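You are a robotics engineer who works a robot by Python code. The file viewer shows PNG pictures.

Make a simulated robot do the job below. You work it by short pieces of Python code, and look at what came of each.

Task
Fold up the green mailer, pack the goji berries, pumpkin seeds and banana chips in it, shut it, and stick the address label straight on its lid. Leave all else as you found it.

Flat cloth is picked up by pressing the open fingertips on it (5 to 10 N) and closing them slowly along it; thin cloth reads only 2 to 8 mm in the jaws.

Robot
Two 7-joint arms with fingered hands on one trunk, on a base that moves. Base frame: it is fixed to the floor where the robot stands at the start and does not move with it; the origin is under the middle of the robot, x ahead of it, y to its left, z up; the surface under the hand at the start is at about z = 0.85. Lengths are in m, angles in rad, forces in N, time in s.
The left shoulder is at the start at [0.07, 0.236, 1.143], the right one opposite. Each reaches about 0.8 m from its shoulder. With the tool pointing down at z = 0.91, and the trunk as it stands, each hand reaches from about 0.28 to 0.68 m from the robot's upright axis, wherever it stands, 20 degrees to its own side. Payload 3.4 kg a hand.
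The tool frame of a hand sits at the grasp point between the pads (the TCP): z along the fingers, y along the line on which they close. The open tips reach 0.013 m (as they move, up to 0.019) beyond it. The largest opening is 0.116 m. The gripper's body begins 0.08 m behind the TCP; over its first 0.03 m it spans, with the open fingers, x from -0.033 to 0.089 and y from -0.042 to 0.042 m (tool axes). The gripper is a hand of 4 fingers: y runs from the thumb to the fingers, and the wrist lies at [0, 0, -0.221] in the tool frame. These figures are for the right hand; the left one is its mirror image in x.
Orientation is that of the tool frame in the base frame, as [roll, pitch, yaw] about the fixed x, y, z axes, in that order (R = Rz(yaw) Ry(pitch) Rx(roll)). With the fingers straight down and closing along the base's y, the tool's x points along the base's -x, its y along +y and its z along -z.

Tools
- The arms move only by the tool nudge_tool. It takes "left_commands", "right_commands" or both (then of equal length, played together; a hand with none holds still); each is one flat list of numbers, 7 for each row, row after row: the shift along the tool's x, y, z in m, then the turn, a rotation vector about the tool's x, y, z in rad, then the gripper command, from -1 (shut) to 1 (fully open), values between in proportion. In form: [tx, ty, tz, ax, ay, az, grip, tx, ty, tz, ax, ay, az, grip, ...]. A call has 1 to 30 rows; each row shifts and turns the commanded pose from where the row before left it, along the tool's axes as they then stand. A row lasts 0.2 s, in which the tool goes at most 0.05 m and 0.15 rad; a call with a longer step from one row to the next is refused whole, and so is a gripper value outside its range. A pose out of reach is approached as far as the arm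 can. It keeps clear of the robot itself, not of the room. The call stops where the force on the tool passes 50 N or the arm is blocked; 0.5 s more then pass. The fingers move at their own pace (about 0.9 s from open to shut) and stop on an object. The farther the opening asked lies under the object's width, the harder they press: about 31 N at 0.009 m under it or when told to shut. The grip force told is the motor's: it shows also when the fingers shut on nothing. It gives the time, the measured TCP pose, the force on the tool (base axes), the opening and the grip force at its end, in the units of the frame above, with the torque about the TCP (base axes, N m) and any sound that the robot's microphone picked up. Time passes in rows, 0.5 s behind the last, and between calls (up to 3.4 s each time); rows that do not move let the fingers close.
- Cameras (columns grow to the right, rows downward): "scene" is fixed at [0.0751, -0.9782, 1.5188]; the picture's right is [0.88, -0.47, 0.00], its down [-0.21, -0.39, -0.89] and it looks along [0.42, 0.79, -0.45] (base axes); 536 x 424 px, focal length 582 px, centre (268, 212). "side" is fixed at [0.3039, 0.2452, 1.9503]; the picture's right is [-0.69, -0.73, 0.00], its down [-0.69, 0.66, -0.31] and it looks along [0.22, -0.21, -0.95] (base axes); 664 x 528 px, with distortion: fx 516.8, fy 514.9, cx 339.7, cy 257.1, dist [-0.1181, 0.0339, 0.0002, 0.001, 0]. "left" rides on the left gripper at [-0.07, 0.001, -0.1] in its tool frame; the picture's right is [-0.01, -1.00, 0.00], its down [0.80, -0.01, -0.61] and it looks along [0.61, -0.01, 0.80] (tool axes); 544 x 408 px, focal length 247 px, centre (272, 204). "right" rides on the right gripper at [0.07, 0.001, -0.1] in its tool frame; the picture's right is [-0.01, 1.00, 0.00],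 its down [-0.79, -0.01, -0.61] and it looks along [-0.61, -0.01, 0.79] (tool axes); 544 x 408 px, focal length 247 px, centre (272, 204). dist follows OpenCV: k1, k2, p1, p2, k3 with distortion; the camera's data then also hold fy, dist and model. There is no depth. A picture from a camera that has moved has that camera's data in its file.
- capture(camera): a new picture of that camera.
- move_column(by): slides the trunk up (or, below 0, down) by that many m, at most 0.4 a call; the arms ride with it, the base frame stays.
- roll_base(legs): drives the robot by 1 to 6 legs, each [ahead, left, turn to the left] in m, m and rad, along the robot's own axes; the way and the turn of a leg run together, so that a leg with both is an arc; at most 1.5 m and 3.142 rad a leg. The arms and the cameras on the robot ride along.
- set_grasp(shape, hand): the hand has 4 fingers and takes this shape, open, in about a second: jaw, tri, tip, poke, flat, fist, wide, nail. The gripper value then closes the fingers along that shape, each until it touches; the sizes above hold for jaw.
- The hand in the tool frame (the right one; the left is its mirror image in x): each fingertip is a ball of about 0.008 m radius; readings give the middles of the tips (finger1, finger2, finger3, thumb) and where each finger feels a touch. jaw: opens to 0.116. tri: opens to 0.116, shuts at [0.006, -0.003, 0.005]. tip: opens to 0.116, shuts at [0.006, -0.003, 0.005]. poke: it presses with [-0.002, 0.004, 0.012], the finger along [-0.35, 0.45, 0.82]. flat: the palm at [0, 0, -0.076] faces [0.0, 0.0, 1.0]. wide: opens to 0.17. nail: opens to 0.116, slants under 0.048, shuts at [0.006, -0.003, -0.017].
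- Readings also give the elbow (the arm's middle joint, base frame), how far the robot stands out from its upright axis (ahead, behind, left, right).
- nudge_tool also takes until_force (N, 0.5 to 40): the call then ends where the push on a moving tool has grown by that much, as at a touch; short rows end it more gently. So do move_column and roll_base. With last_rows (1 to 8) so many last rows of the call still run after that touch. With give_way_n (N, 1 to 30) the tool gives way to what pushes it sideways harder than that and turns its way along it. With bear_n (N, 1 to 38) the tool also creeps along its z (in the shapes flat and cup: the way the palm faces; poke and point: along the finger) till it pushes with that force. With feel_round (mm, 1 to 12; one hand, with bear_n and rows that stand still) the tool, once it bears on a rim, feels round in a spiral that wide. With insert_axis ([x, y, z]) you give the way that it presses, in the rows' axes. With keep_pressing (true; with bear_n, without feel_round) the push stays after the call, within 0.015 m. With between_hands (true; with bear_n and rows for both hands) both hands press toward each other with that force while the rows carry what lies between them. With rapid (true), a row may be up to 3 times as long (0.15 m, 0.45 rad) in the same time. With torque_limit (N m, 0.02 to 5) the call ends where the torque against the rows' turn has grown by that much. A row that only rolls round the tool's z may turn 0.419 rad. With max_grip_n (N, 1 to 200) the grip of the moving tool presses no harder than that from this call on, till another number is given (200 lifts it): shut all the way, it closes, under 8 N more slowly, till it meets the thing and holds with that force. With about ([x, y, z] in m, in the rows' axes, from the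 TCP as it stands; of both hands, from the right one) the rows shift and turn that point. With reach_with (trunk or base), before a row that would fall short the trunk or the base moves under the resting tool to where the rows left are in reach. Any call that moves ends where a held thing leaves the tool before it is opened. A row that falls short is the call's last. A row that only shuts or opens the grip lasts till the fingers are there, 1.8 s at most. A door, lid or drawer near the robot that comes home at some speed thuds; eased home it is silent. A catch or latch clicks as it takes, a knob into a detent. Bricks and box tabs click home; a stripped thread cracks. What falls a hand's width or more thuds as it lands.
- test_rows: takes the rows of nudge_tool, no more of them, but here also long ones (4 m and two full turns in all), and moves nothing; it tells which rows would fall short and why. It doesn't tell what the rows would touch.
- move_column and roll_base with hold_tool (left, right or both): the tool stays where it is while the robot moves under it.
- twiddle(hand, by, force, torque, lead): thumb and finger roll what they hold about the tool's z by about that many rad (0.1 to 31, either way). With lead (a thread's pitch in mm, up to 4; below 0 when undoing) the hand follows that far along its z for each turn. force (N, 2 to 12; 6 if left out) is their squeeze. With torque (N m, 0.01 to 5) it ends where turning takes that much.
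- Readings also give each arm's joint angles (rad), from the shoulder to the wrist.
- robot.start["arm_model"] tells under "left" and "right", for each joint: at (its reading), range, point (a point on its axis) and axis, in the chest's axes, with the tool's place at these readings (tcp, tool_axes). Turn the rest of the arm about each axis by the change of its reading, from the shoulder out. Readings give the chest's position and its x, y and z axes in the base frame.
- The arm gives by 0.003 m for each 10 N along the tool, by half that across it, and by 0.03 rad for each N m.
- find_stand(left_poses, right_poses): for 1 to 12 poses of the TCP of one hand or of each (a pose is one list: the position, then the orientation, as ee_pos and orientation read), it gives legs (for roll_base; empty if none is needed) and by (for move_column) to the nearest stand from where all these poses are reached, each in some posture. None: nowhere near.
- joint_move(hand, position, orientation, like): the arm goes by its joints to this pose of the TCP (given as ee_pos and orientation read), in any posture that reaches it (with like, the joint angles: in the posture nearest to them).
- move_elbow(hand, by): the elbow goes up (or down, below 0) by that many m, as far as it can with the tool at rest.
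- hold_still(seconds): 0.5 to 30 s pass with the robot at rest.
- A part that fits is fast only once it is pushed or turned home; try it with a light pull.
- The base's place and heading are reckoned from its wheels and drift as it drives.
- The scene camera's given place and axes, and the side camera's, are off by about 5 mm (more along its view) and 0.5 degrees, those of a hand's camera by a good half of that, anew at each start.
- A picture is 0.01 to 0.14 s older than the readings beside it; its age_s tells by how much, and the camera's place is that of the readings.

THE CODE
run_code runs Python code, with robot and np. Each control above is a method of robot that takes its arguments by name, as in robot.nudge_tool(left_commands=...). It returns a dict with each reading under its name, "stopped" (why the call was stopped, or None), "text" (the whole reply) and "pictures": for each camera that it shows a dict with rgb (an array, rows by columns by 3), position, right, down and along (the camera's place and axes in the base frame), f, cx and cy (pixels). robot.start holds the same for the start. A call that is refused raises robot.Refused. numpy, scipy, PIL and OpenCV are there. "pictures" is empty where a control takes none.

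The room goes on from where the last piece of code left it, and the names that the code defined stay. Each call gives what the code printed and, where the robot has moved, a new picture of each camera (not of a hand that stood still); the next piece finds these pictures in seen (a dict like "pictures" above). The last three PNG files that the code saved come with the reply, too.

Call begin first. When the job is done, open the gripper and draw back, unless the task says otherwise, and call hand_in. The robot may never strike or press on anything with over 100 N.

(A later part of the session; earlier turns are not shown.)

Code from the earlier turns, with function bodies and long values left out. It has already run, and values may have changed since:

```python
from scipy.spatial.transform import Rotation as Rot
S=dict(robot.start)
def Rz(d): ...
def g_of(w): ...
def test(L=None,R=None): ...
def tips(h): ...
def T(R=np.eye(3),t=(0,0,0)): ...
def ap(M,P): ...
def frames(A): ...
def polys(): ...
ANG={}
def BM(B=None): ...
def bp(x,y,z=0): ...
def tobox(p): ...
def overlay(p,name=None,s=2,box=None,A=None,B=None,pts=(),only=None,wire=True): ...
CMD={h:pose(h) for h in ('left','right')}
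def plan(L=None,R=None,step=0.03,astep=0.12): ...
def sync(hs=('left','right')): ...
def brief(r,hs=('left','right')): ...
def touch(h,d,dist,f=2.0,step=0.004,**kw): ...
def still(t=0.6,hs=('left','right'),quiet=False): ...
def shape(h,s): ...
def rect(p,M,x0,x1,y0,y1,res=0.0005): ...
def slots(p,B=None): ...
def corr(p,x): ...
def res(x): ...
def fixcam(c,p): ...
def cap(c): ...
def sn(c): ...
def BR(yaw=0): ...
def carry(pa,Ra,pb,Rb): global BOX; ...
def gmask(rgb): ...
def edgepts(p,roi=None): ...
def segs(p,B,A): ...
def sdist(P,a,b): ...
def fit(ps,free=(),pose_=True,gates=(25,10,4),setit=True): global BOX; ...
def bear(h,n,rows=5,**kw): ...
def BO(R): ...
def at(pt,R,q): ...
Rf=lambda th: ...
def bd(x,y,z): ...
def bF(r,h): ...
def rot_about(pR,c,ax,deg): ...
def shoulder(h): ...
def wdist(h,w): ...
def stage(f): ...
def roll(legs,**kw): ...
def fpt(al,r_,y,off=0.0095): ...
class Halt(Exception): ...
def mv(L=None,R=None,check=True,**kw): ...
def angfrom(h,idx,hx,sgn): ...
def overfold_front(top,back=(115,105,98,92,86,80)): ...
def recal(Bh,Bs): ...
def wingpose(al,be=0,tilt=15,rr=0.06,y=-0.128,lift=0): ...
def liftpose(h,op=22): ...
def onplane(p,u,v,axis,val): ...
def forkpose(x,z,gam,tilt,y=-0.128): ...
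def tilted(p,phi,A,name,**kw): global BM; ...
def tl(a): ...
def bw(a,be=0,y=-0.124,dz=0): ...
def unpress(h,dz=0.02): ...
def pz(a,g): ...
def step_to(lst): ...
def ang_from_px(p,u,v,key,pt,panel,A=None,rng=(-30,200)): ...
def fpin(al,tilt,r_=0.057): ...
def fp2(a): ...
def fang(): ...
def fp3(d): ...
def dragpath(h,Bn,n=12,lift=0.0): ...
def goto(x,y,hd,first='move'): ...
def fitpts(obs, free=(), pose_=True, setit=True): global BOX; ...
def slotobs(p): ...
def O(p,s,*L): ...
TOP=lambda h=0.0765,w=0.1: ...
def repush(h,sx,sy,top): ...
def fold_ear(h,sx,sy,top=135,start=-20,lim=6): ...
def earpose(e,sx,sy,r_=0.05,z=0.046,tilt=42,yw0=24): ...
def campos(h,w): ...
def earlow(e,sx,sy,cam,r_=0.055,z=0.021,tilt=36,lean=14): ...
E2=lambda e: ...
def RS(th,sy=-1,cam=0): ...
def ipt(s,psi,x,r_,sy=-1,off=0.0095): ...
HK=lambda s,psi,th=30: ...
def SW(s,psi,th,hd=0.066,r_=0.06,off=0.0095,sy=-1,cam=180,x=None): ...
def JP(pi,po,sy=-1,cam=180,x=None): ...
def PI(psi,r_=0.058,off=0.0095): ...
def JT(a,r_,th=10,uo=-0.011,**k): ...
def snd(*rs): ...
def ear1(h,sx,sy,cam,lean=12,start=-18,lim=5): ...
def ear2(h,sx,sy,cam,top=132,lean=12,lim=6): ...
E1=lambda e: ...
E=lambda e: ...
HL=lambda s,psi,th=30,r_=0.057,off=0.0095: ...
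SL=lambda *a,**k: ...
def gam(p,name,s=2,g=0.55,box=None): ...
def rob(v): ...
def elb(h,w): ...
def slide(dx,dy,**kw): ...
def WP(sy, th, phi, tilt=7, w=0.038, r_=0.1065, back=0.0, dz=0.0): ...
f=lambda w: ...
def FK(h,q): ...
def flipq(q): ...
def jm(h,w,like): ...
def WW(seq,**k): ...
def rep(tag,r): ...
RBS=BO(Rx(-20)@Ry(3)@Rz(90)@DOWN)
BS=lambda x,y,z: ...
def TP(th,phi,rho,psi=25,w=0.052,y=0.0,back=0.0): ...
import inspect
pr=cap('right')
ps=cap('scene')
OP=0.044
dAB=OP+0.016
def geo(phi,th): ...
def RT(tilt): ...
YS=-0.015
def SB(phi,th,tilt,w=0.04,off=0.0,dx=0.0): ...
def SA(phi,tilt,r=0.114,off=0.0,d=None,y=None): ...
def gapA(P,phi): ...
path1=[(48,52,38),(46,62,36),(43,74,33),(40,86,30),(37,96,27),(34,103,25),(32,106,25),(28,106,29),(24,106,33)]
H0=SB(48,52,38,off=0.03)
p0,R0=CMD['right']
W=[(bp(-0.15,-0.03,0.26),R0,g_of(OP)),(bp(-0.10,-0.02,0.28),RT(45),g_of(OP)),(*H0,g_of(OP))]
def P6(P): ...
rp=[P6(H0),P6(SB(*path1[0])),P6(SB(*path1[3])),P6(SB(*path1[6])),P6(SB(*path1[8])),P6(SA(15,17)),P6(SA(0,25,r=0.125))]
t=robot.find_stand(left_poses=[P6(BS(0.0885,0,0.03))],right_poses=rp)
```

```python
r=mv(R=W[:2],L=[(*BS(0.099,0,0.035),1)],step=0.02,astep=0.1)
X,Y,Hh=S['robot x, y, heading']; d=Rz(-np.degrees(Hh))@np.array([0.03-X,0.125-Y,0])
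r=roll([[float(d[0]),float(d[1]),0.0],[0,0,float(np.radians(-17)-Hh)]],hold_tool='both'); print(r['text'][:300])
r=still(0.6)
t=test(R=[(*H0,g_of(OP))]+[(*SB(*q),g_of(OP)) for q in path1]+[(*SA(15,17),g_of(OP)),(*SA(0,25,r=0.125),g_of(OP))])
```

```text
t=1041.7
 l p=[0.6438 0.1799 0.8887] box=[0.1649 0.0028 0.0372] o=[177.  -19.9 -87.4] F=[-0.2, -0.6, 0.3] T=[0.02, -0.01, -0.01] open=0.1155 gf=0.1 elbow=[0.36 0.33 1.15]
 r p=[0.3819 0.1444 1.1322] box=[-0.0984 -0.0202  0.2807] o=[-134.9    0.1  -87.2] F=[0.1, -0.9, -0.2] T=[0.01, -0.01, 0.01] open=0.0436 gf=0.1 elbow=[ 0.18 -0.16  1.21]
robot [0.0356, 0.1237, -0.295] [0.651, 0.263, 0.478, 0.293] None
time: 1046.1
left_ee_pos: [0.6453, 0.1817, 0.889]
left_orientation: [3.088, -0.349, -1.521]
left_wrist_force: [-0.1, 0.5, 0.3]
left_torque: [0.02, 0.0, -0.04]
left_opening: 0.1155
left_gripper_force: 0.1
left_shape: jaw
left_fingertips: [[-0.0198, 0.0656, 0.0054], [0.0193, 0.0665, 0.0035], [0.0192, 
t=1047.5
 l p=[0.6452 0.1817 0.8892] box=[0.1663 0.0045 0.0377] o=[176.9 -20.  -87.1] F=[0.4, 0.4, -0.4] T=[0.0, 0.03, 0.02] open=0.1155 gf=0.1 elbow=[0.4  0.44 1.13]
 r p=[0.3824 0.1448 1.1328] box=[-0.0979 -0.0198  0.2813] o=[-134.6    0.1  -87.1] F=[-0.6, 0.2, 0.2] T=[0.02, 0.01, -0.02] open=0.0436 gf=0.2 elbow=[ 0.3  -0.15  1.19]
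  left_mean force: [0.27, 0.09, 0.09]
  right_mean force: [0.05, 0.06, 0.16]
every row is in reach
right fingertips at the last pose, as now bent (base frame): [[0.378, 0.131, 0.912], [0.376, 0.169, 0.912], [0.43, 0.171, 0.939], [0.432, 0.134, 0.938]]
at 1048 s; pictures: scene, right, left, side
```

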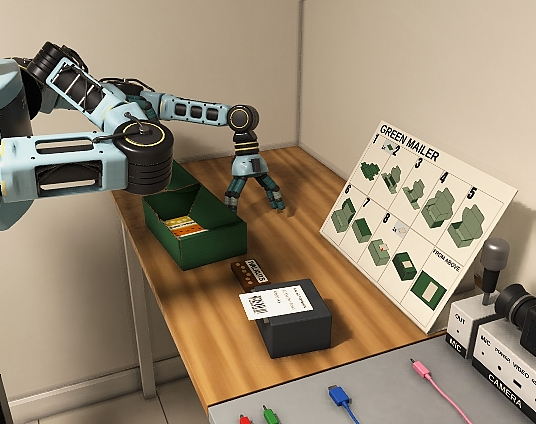

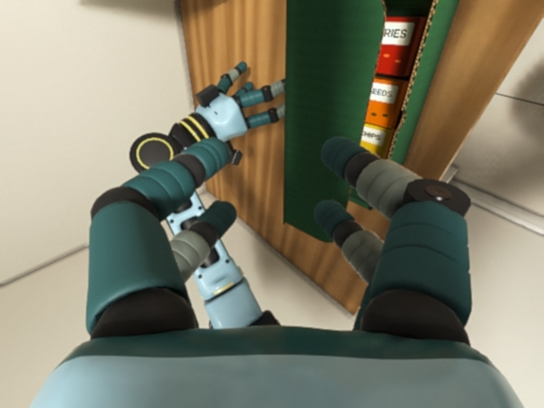

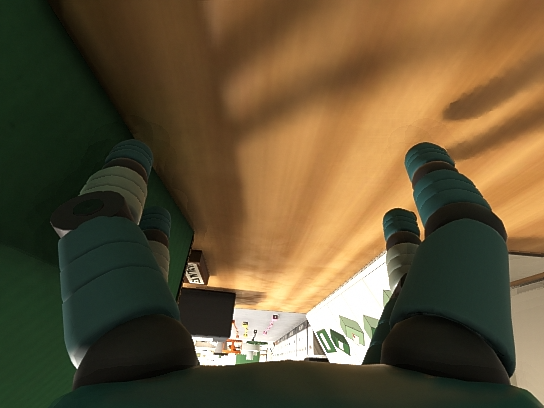

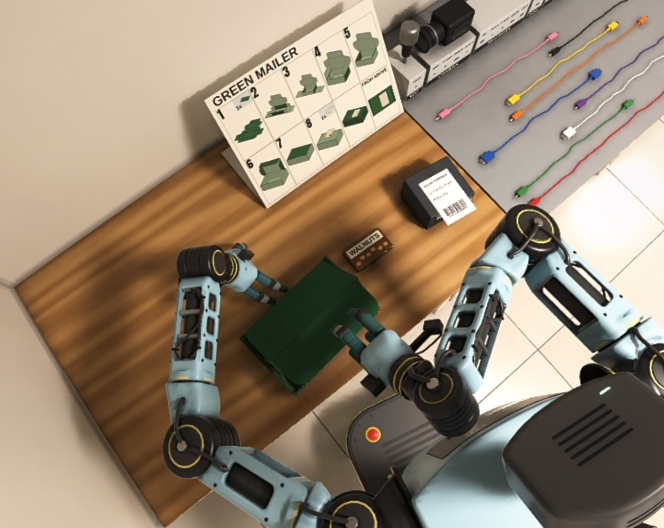

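```python
pr=cap('right'); pl=cap('left')
overlay(pr,'a.png',4,box=(250,0,544,260)); 
pl2=dict(pl); pl2['rgb']=(255*(pl['rgb']/255.)**0.6).astype(np.uint8)
overlay(pl2,'b.png',3,box=(0,0,300,408))
```

```text
at 1048 s; pictures: a.png, b.png
```

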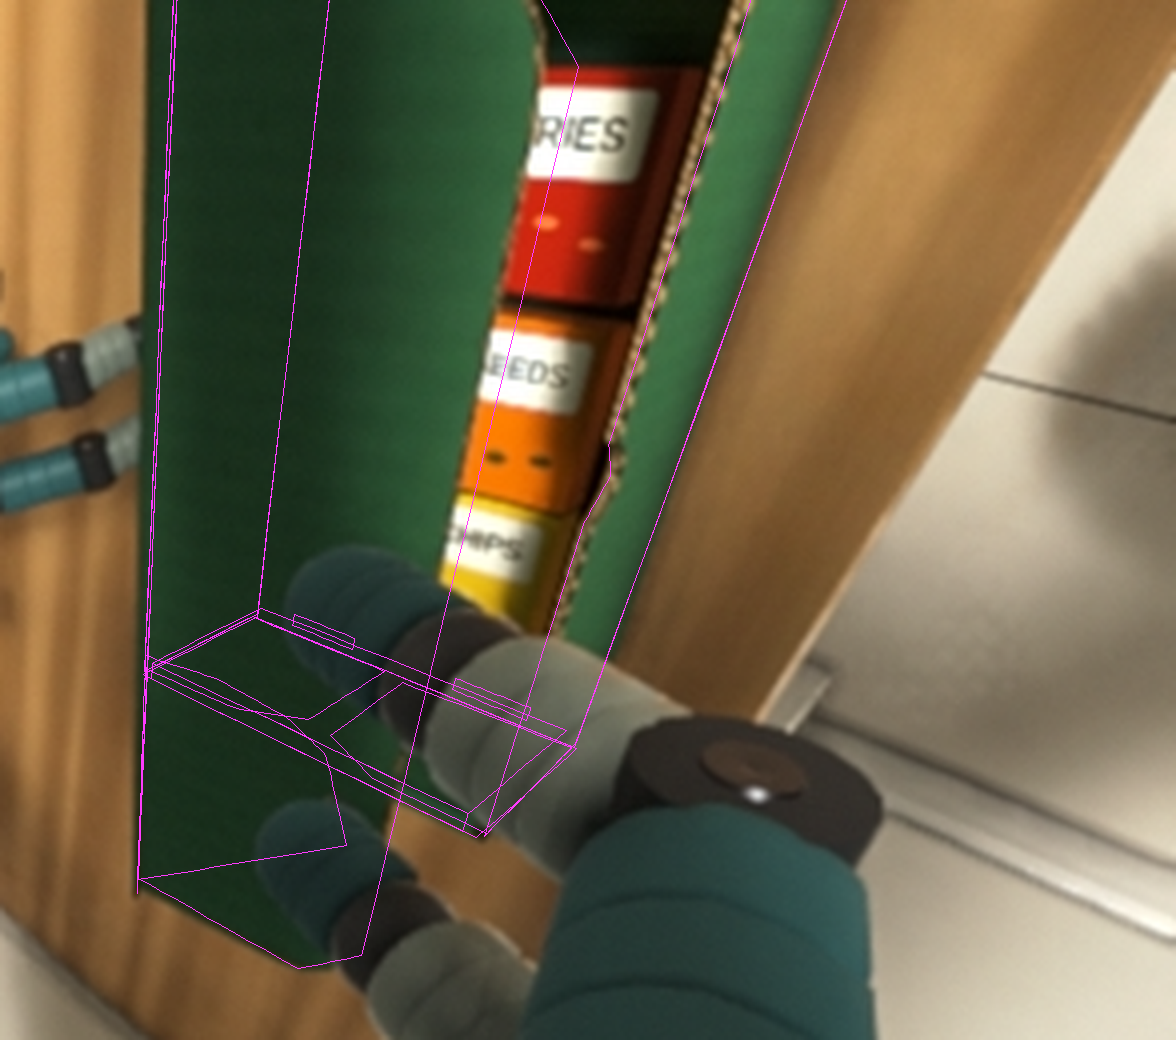

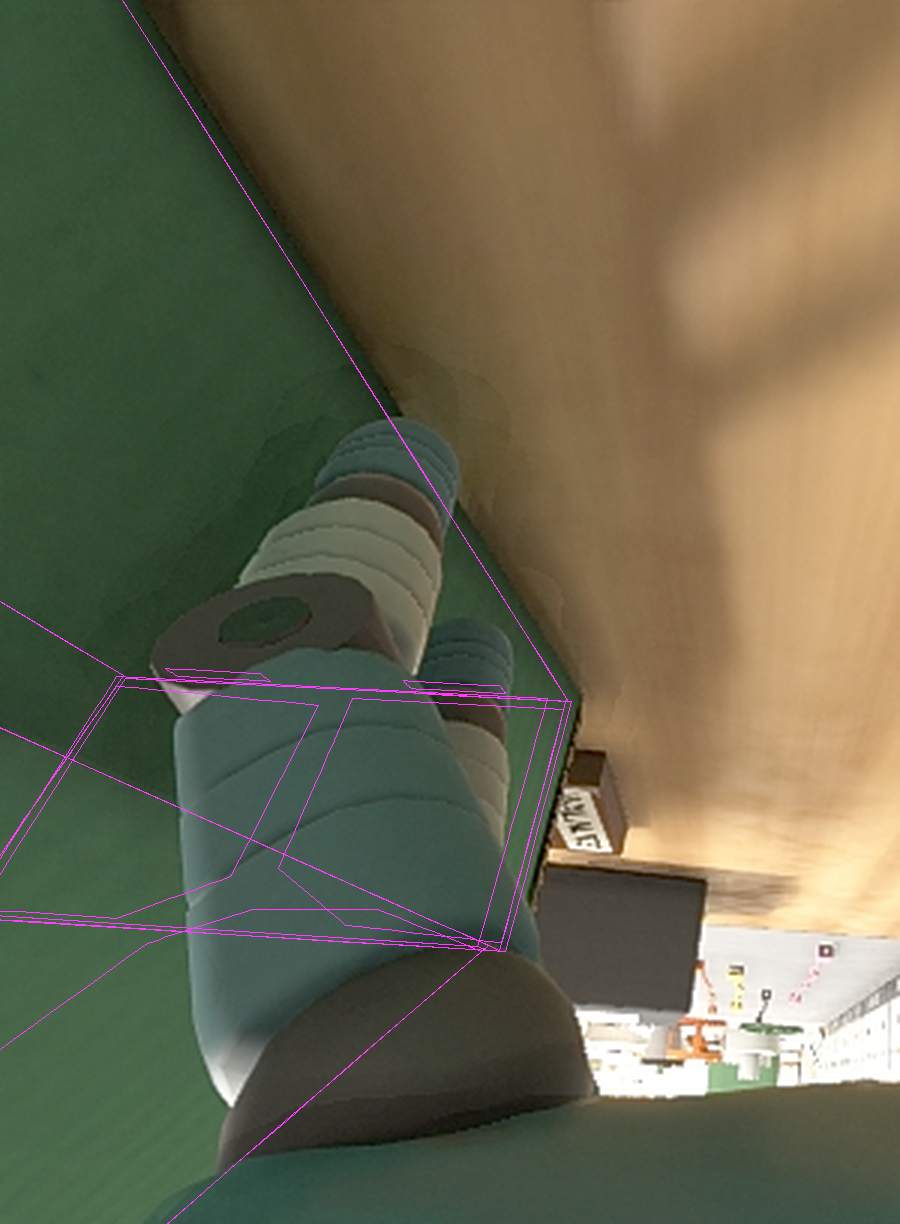

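```python
def O2(p,s,off,*L): return [(p,u/s+off[0],v/s+off[1],k,q) for u,v,k,q in L]
ft=[(0.077,-0.1,0),(0.077,0.1,0)]; fb=[(0,-0.1,-0.0015),(0,0.1,-0.0015)]; te=[(0.071,-0.08,0),(0.071,0.08,0)]; cr=[(0.149,-0.1,-0.0015),(0.149,0.1,-0.0015)]
ob=O2(pr,4,(250,0),(740,0,'front',ft),(650,300,'front',ft),(565,620,'front',ft),(835,0,'front',fb),(608,660,'front',fb),(528,150,'tuck',te),(440,580,'tuck',te),(388,830,'tuck',te),(145,0,'lid',cr),(137,893,'lid',(0.149,0.11,-0.0015)))
bb=[(0,-0.1,-0.0015),(0,0.1,-0.0015)]
ob+=O2(pl,3,(0,0),(147,0,'back',bb),(400,410,'back',bb),(582,695,'back',(0,-0.121,-0.0015)))
fitpts(ob,free=('front','lid','tuck'))
overlay(pr,'a.png',4,box=(250,0,544,260));
```

```text
fitpts [0.4816 0.1718 4.013 ] {'front': np.float64(85.3), 'lid': np.float64(42.0), 'tuck': np.float64(52.1)} res [-0.5 -0.8  1.6  0.7 -0.2  0.5 -0.2 -0.4  0.7 -1.2  1.1  1.1 -0.9  1.2  0.8]
at 1048 s; pictures: a.png
```

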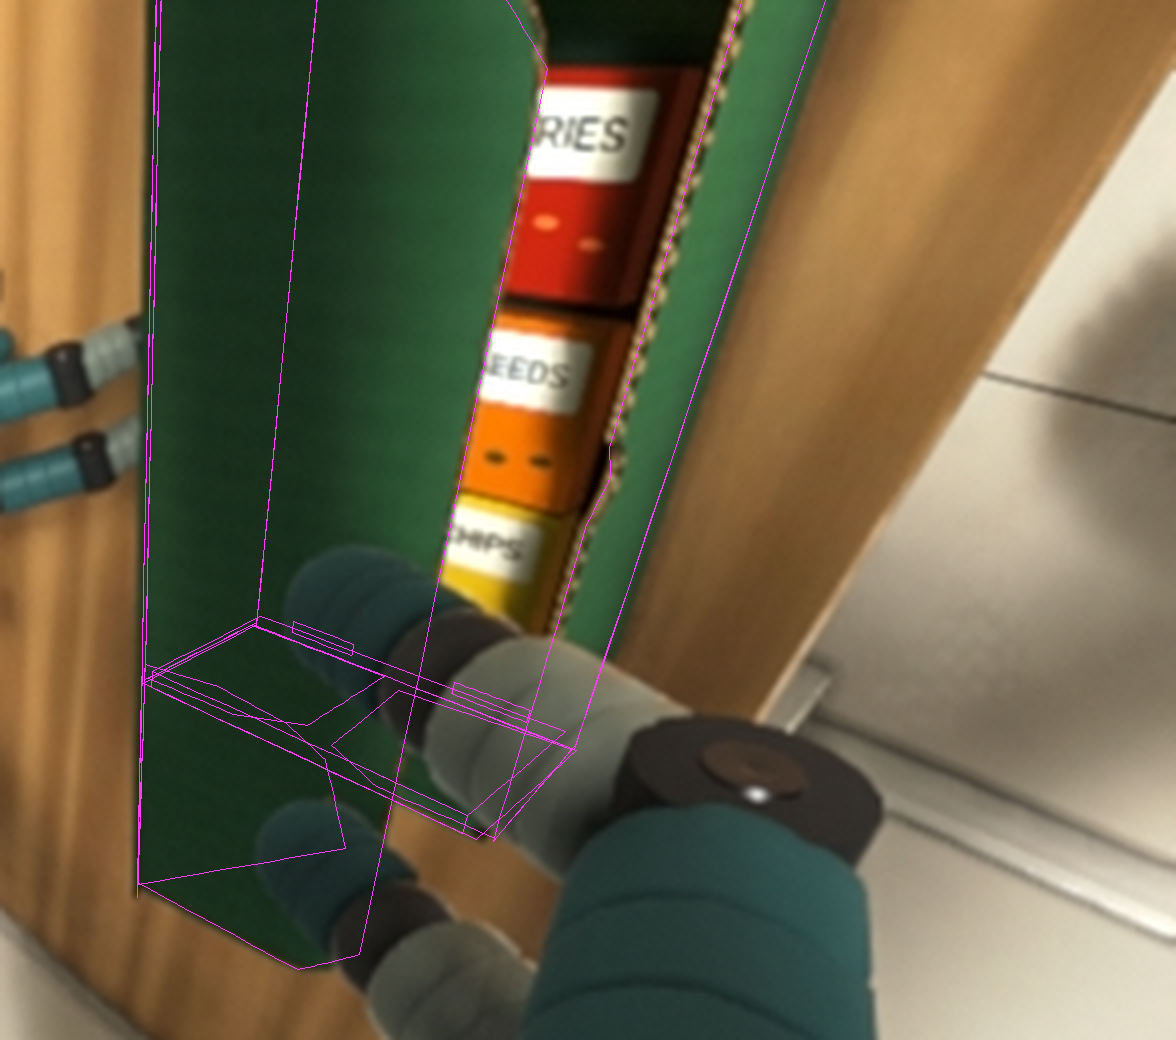

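```python
RBS=Rz(1.3)@RBS
r=mv(L=[(*BS(0.093,0,0.03),1)],R=[(*SB(48,52,38,off=0.02),g_of(OP))],step=0.015)
r=mv(L=[(*BS(0.087,0,0.03),1)],step=0.002,until_force=1.5)
r=mv(R=[(*SB(48,52,38,off=0.0),g_of(OP))],step=0.004,until_force=2.0)
r=still(0.6,quiet=True); rep('start',r)
for q in path1[1:4]:
    r=mv(R=[(*SB(*q),g_of(OP))],step=0.004,astep=0.05,quiet=True); r=still(0.5,quiet=True)
    if rep(str(q),r)>11: break
pr=cap('right'); ps=cap('scene'); A={**ANG,'lid':90-q[0],'tuck':q[1]}
overlay(pr,'a.png',2,A=A); overlay(ps,'b.png',4,box=(90,90,300,290),A=A,only=('lid','tuck','wL','wR','front'))
```

```text
t=1049.3
 l p=[0.6393 0.1836 0.8818] box=[0.1581 0.0008 0.0303] o=[176.8 -20.  -86.1] F=[-1.0, 0.2, 0.0] T=[-0.04, 0.0, 0.01] open=0.1155 gf=0.1 elbow=[0.4  0.44 1.13]
 r p=[0.4389 0.1514 1.0882] box=[-0.044  -0.0173  0.2367] o=[-142.    -0.1  -85.9] F=[0.9, -0.2, 0.9] T=[0.01, 0.03, 0.04] open=0.0436 gf=0.1 elbow=[ 0.3  -0.16  1.22]
t=1050.3
 l p=[0.6323 0.1826 0.883 ] box=[0.1511 0.0003 0.0315] o=[176.8 -20.1 -86.2] F=[0.0, -0.5, 0.8] T=[-0.02, -0.01, 0.02] open=0.1155 gf=0.1 elbow=[0.4  0.44 1.12]
t=1051.6
 r p=[0.438  0.1538 1.0704] box=[-0.0448 -0.0149  0.2189] o=[-141.9   -0.1  -85.9] F=[-0.1, 0.6, 1.2] T=[-0.03, 0.01, -0.01] open=0.0436 gf=0.0 elbow=[ 0.3  -0.16  1.22]
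  right_touch: [[0.0187, 0.0319, 0.0142], None, None, None]
start L [-0.4  0.1  0.1] [0.01 0.03 0.  ] R [-0.2 -0.2  0.9] [-0.04  0.   -0.01] []
(46, 62, 36) L [ 0.5 -0.  -0.1] [ 0.01 -0.03 -0.02] R [-0.3 -1.   1.9] [-0.07  0.02 -0.03] []
(43, 74, 33) L [0.2 0.1 0.2] [-0.   -0.02  0.01] R [-1.6  0.3  1.7] [0.06 0.12 0.01] []
(40, 86, 30) L [1.9 0.1 0.2] [0.01 0.03 0.02] R [-3.2  0.3  2.7] [-0.01  0.16 -0.04] []
at 1058 s; pictures: scene, right, left, side, a.png, b.png
```

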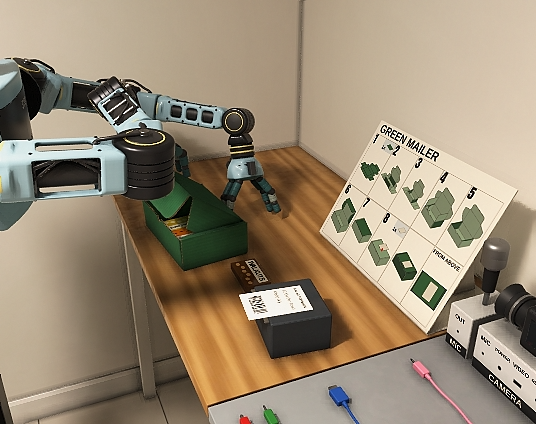

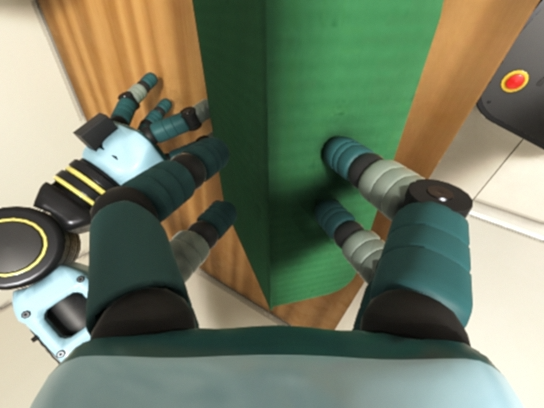

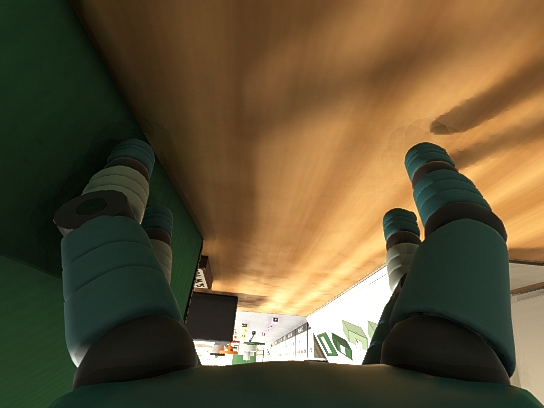

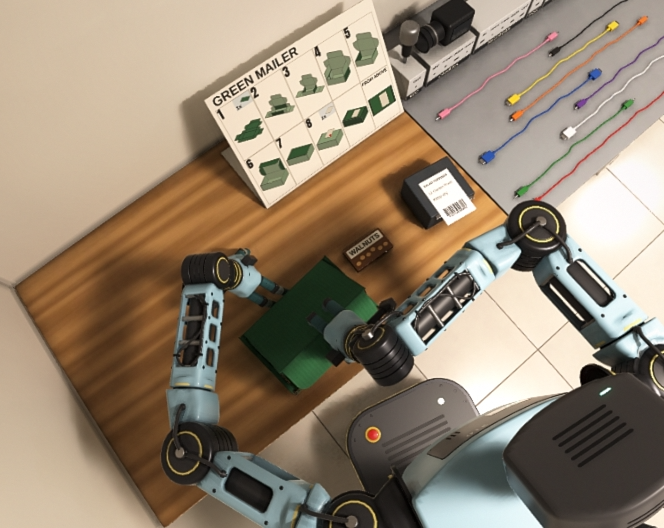

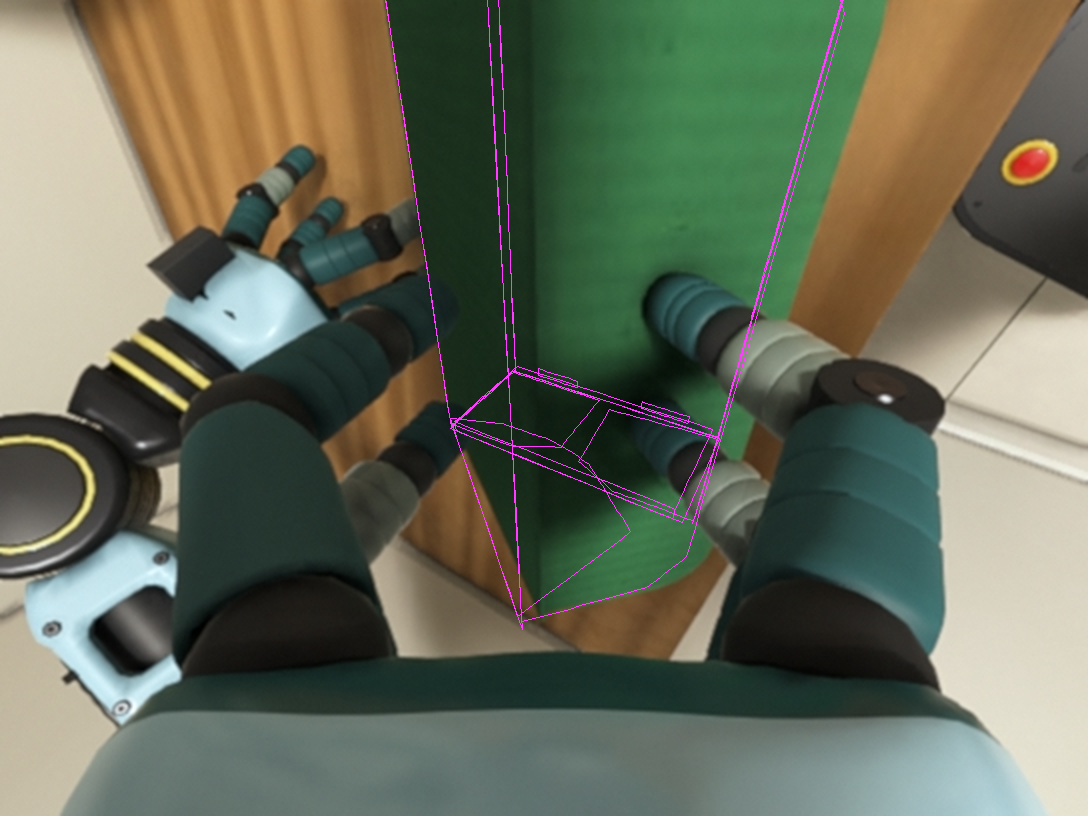

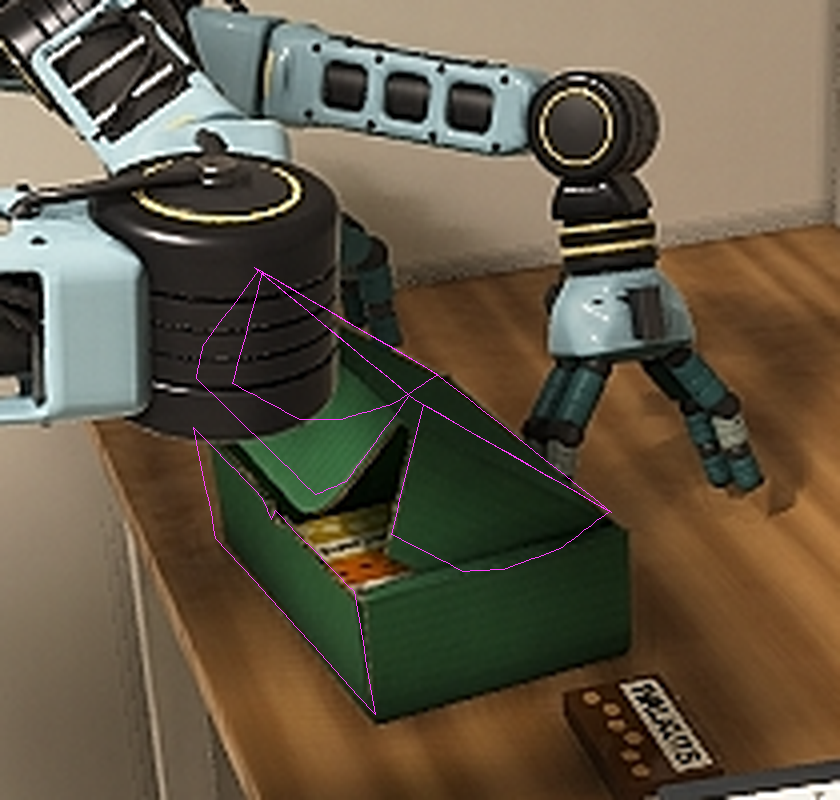

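```python
ANG.update({'lid':54,'tuck':78})
hg=[(0,-0.1,-0.0015),(0,0.1,-0.0015)]; teo=[(0.071,-0.08,-0.0015),(0.071,0.08,-0.0015)]; cr0=[(0.1495,-0.1,-0.001),(0.1495,0.1,-0.001)]
ob=O(pr,2,(531,0,'lid',cr0),(536,300,'lid',cr0),(540,617,'lid',(0.1495,0.107,-0.001)),(886,0,'tuck',teo),(790,320,'tuck',teo),(742,470,'tuck',teo),(387,0,'lid',hg),(425,260,'lid',hg))
pl=cap('left'); overlay(pl,'c.png',2)
fitpts(ob,free=('lid','tuck'),pose_=False)
overlay(pr,'a.png',2)
def tipsin(k):
    M=np.linalg.inv(BM()@frames(ANG)[k]); return np.array([(M@np.r_[v,1])[:3] for v in tips('right')]).round(4)
print(tipsin('tuck')[:2],tipsin('lid')[2:])
```

```text
fitpts [0.4816 0.1718 4.013 ] {'lid': np.float64(53.3), 'tuck': np.float64(81.6)} res [ 0.4 -0.1 -0.1  1.7  2.9 -2.  -2.8 -2.6 -1.2]
[[ 0.0326 -0.0336 -0.0114]
 [ 0.0315  0.0045 -0.0114]] [[ 0.1421  0.0042 -0.0263]
 [ 0.1405 -0.0329 -0.0266]]
at 1058 s; pictures: c.png, a.png
```

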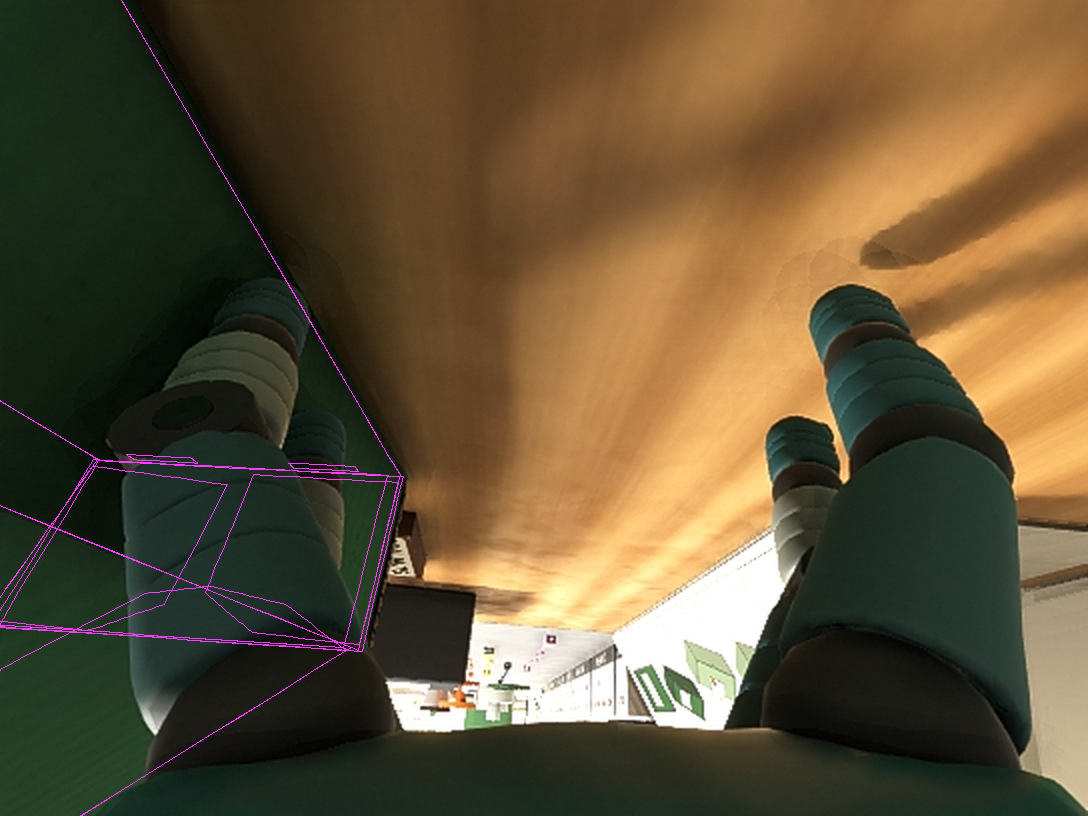

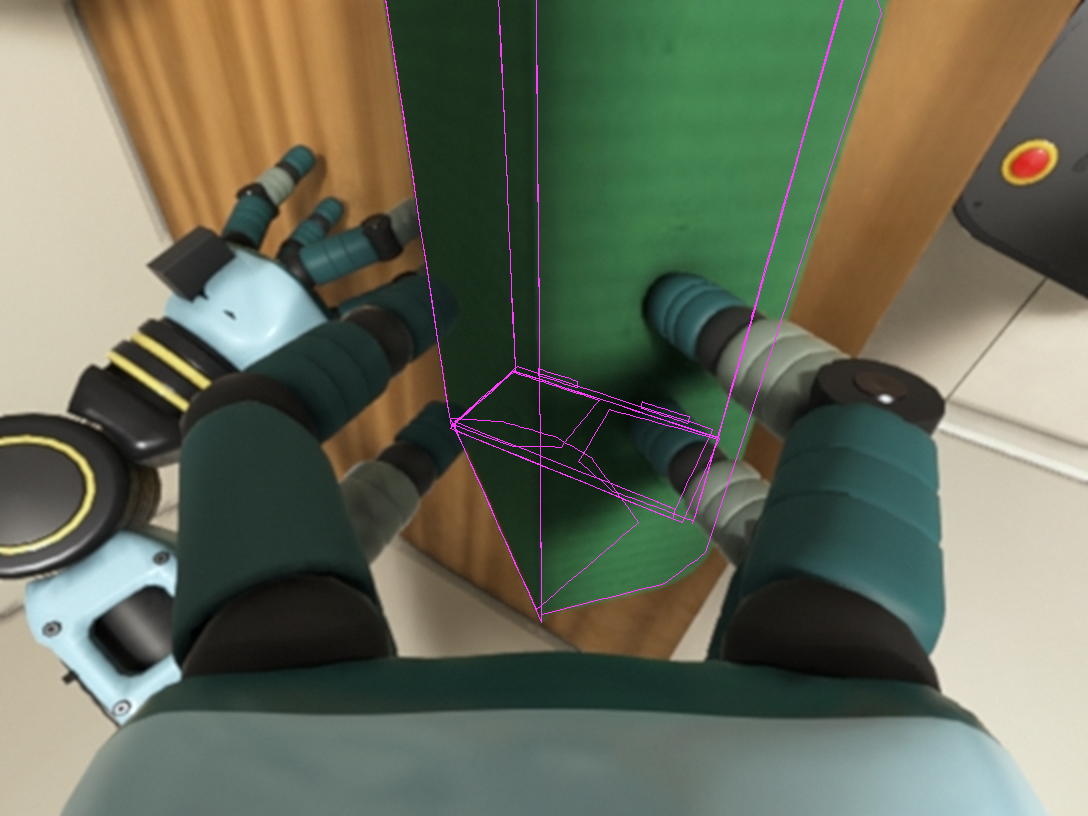

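```python
for q in [(36.5,90,28),(36,98,26),(35,104,24),(34,108,24)]:
    r=mv(R=[(*SB(*q,w=0.035,dx=0.001),g_of(OP))],step=0.003,astep=0.05,quiet=True); r=still(0.5,quiet=True)
    if rep(str(q),r)>12: break
print(r.get('right_touch'))
pr=cap('right'); ps=cap('scene'); A={**ANG,'lid':90-q[0],'tuck':q[1]}
overlay(pr,'a.png',2,A=A); overlay(ps,'b.png',4,box=(90,90,300,290),wire=False)
```

```text
(36.5, 90, 28) L [3.  0.2 0.2] [-0.02  0.03 -0.03] R [-3.3 -0.4  2.6] [-0.01  0.16 -0.01] []
(36, 98, 26) L [ 4.2 -0.1 -0. ] [ 0.    0.   -0.02] R [-3.7 -0.7  3.4] [0.06 0.12 0.02] []
(35, 104, 24) L [4.1 0.3 0.4] [-0.03  0.03  0.  ] R [-4.8 -1.2  2.5] [0.   0.15 0.04] []
(34, 108, 24) L [ 5.1 -0.1  0.5] [ 0.04  0.05 -0.06] R [-4.6 -0.6  3.2] [-0.02  0.14  0.  ] []
[[0.0192, 0.0256, 0.0085], [-0.0195, 0.0252, 0.0088], None, None]
at 1065 s; pictures: scene, right, side, a.png, b.png
```

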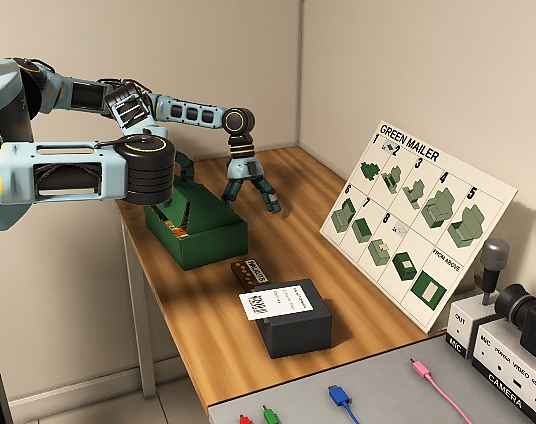

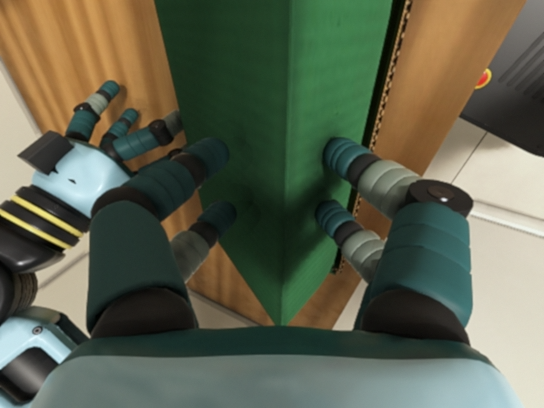

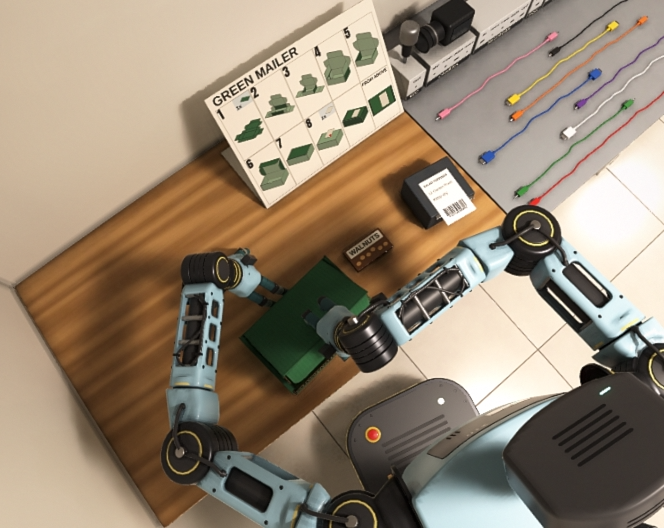

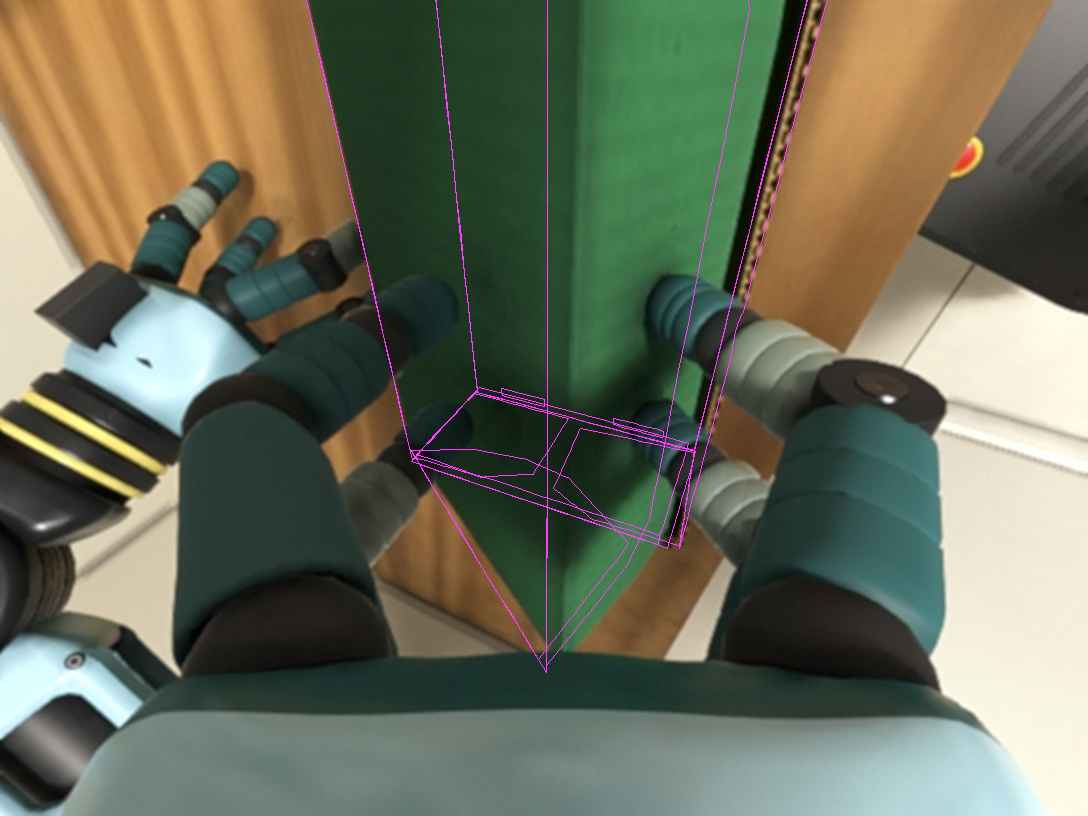

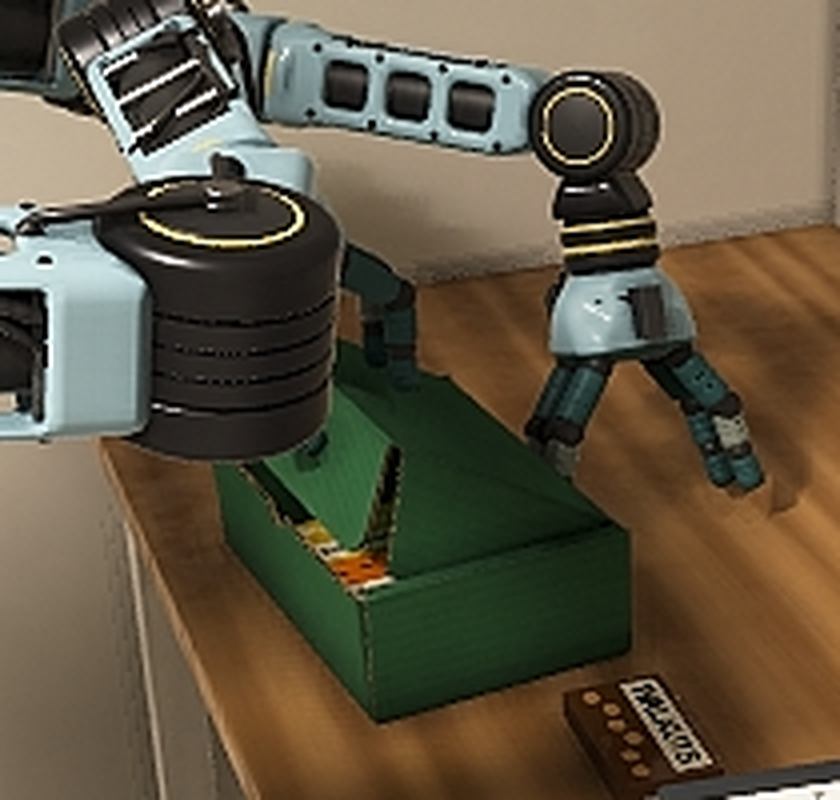

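```python
ANG.update({'lid':59,'tuck':101})
ob=O(pr,2,(579,0,'lid',cr0),(571,300,'lid',cr0),(561,640,'lid',cr0),(785,0,'tuck',teo),(727,270,'tuck',teo),(307,0,'lid',hg),(372,290,'lid',hg),(817,0,'front',ft),(745,290,'front',ft))
fitpts(ob,free=('lid','tuck','front'),pose_=False)
print(tipsin('tuck')[:2],tipsin('lid')[2:])
C,u,n,t,o=geo(90-ANG['lid'],ANG['tuck']); print('tip',C+0.071*t+0.0015*o)
def rotH(P,deg):
    # rotate pose about the lid hinge, closing by deg
    c=bp(0.076,0,0.077); Rr=Rot.from_rotvec(-np.radians(deg)*bd(0,1,0)).as_matrix()
    return (c+Rr@(P[0]-c),Rr@P[1])
P0=CMD['right']; print(tobox(rotH(P0,5)[0]),tobox(P0[0]))
for dg in (2,4,6,8):
    r=mv(R=[(*rotH(P0,dg),g_of(OP))],step=0.003,astep=0.05,quiet=True); r=still(0.5,quiet=True)
    if rep(str(dg),r)>12: break
print(r.get('right_touch'))
pr=cap('right'); ps=cap('scene'); A={**ANG,'lid':ANG['lid']+dg}
overlay(pr,'a.png',2,A=A); overlay(ps,'b.png',4,box=(90,90,300,290),wire=False)
```

```text
fitpts [0.4816 0.1718 4.013 ] {'lid': np.float64(58.3), 'tuck': np.float64(103.7), 'front': np.float64(86.7)} res [ 0.6 -0.3 -0.9  0.9 -1.2 -2.4 -1.  -0.8  1. ]
[[ 0.0297 -0.0333 -0.0067]
 [ 0.0293  0.005  -0.0073]] [[ 0.116   0.0043 -0.0197]
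 [ 0.1144 -0.0328 -0.0195]]
tip [-0.0741  0.0882]
[-0.0455 -0.015   0.1357] [-0.0399 -0.015   0.1461]
2 L [ 4.1 -0.   0.2] [-0.05 -0.03  0.02] R [-4.2  0.   3. ] [0.02 0.14 0.  ] []
4 L [4.9 0.3 0.8] [ 0.05 -0.01 -0.06] R [-3.4 -0.2  2.7] [-0.04  0.14 -0.05] []
6 L [ 4.5 -0.1  0.3] [ 0.    0.01 -0.01] R [-3.6 -1.4  2.7] [-0.04  0.13  0.01] []
8 L [4.2 0.1 0.4] [-0.05  0.01 -0.03] R [-3.1 -0.3  1.9] [0.02 0.09 0.  ] []
[[0.019, 0.0248, 0.0087], [-0.0194, 0.0256, 0.0092], None, None]
at 1071 s; pictures: scene, right, side, a.png, b.png
```

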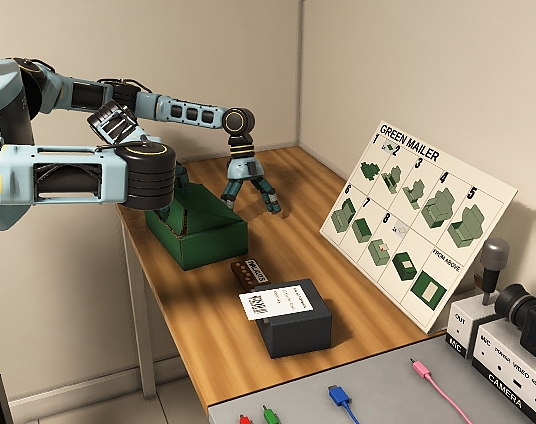

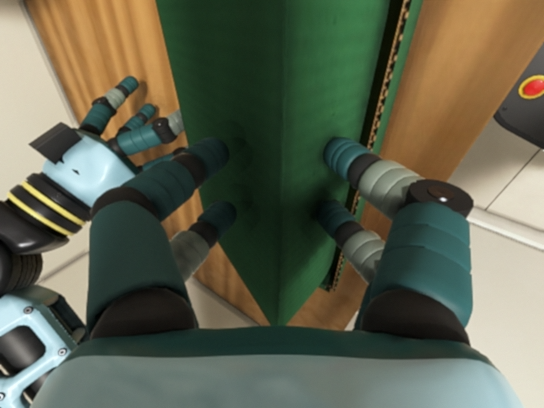

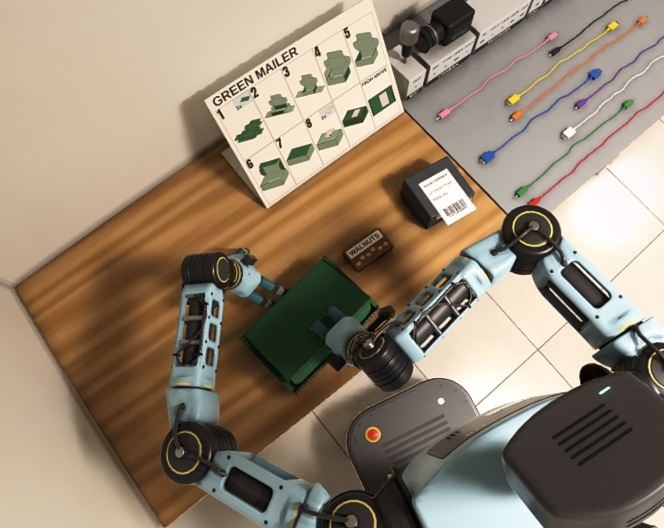

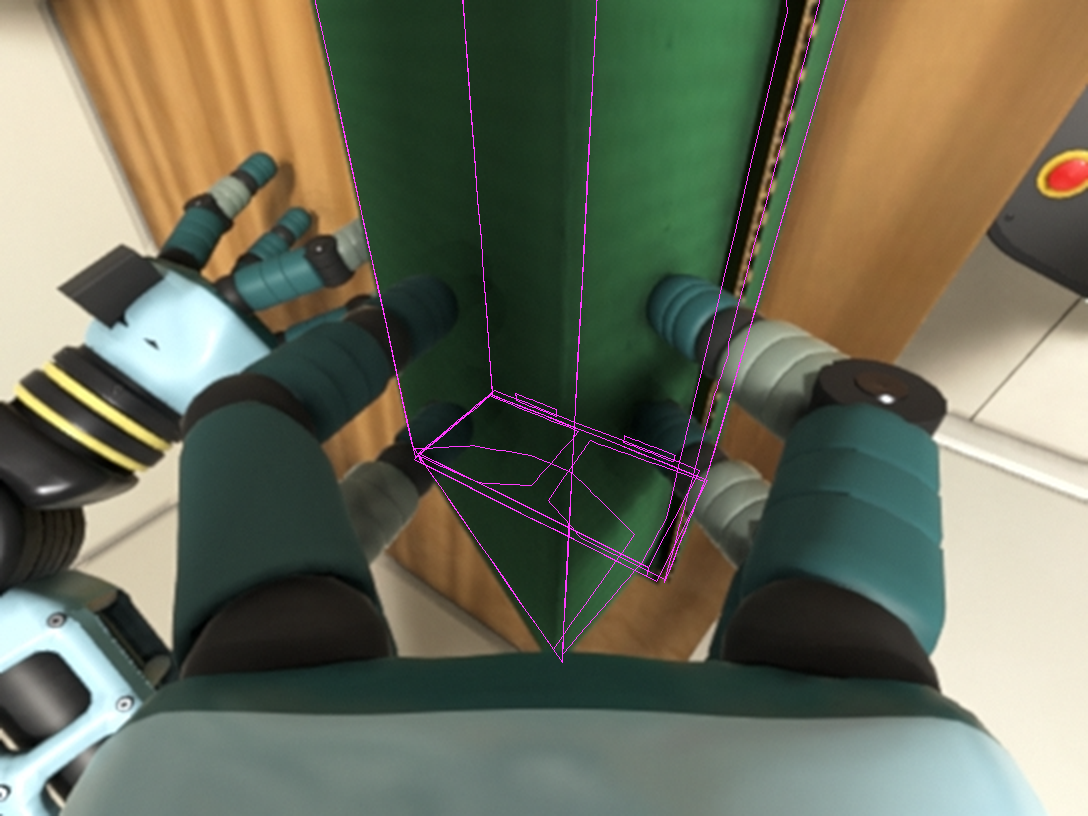

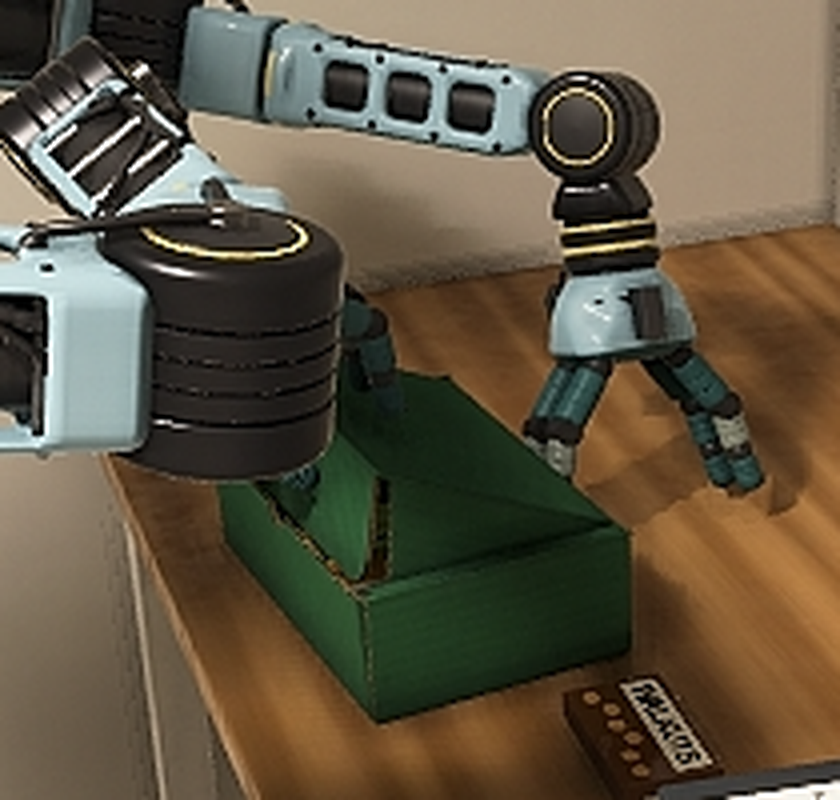

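```python
for dg in (10.5,13):
    r=mv(R=[(*rotH(P0,dg),g_of(OP))],step=0.003,astep=0.05,quiet=True); r=still(0.5,quiet=True)
    if rep(str(dg),r)>12: raise Halt('force')
print(r.get('right_touch'),gapA(CMD['right'],20))
for ph,ti in [(19.5,32),(18,26),(16,20),(14,15)]:
    r=mv(R=[(*SA(ph,ti,r=0.117),g_of(OP))],step=0.003,astep=0.05,quiet=True); r=still(0.5,quiet=True)
    if rep(str((ph,ti)),r)>12: break
    print('   ',[x is not None for x in (r.get('right_touch') or [None]*4)])
pr=cap('right'); ps=cap('scene'); A={**ANG,'lid':90-ph,'tuck':97}
overlay(pr,'a.png',2,A=A,wire=False); overlay(ps,'b.png',4,box=(90,90,300,290),wire=False)
```

```text
10.5 L [4.  0.5 0.5] [-0.   -0.01 -0.04] R [-3.6 -0.6  2.2] [-0.04  0.09 -0.02] []
13 L [3.9 0.5 0. ] [ 0.03 -0.08 -0.01] R [-2.8 -0.5  1.4] [ 0.01  0.05 -0.01] []
[[0.0183, 0.0245, 0.0084], [-0.0196, 0.0246, 0.0086], None, None] (array([0.0077, 0.1143]), array([-0.0734,  0.0962]))
(19.5, 32) L [ 0.4 -0.2 -0.3] [-0.02 -0.01  0.01] R [0.4 0.6 1. ] [-0.03 -0.03  0.04] []
    [False, False, True, True]
(18, 26) L [0.  0.2 0.1] [0.   0.01 0.04] R [ 1.1 -0.2  2.9] [-0.03 -0.07 -0.04] []
    [False, False, True, True]
(16, 20) L [-0.1 -0.2 -0.1] [-0.02  0.01 -0.01] R [0.8 1.  2.7] [ 0.03 -0.07  0.02] []
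    [False, False, True, True]
(14, 15) L [0.1 0.1 0.2] [-0.03 -0.07  0.01] R [1.  0.1 2.1] [-0.01 -0.05  0.05] []
    [False, False, True, True]
at 1080 s; pictures: scene, right, side, a.png, b.png
```

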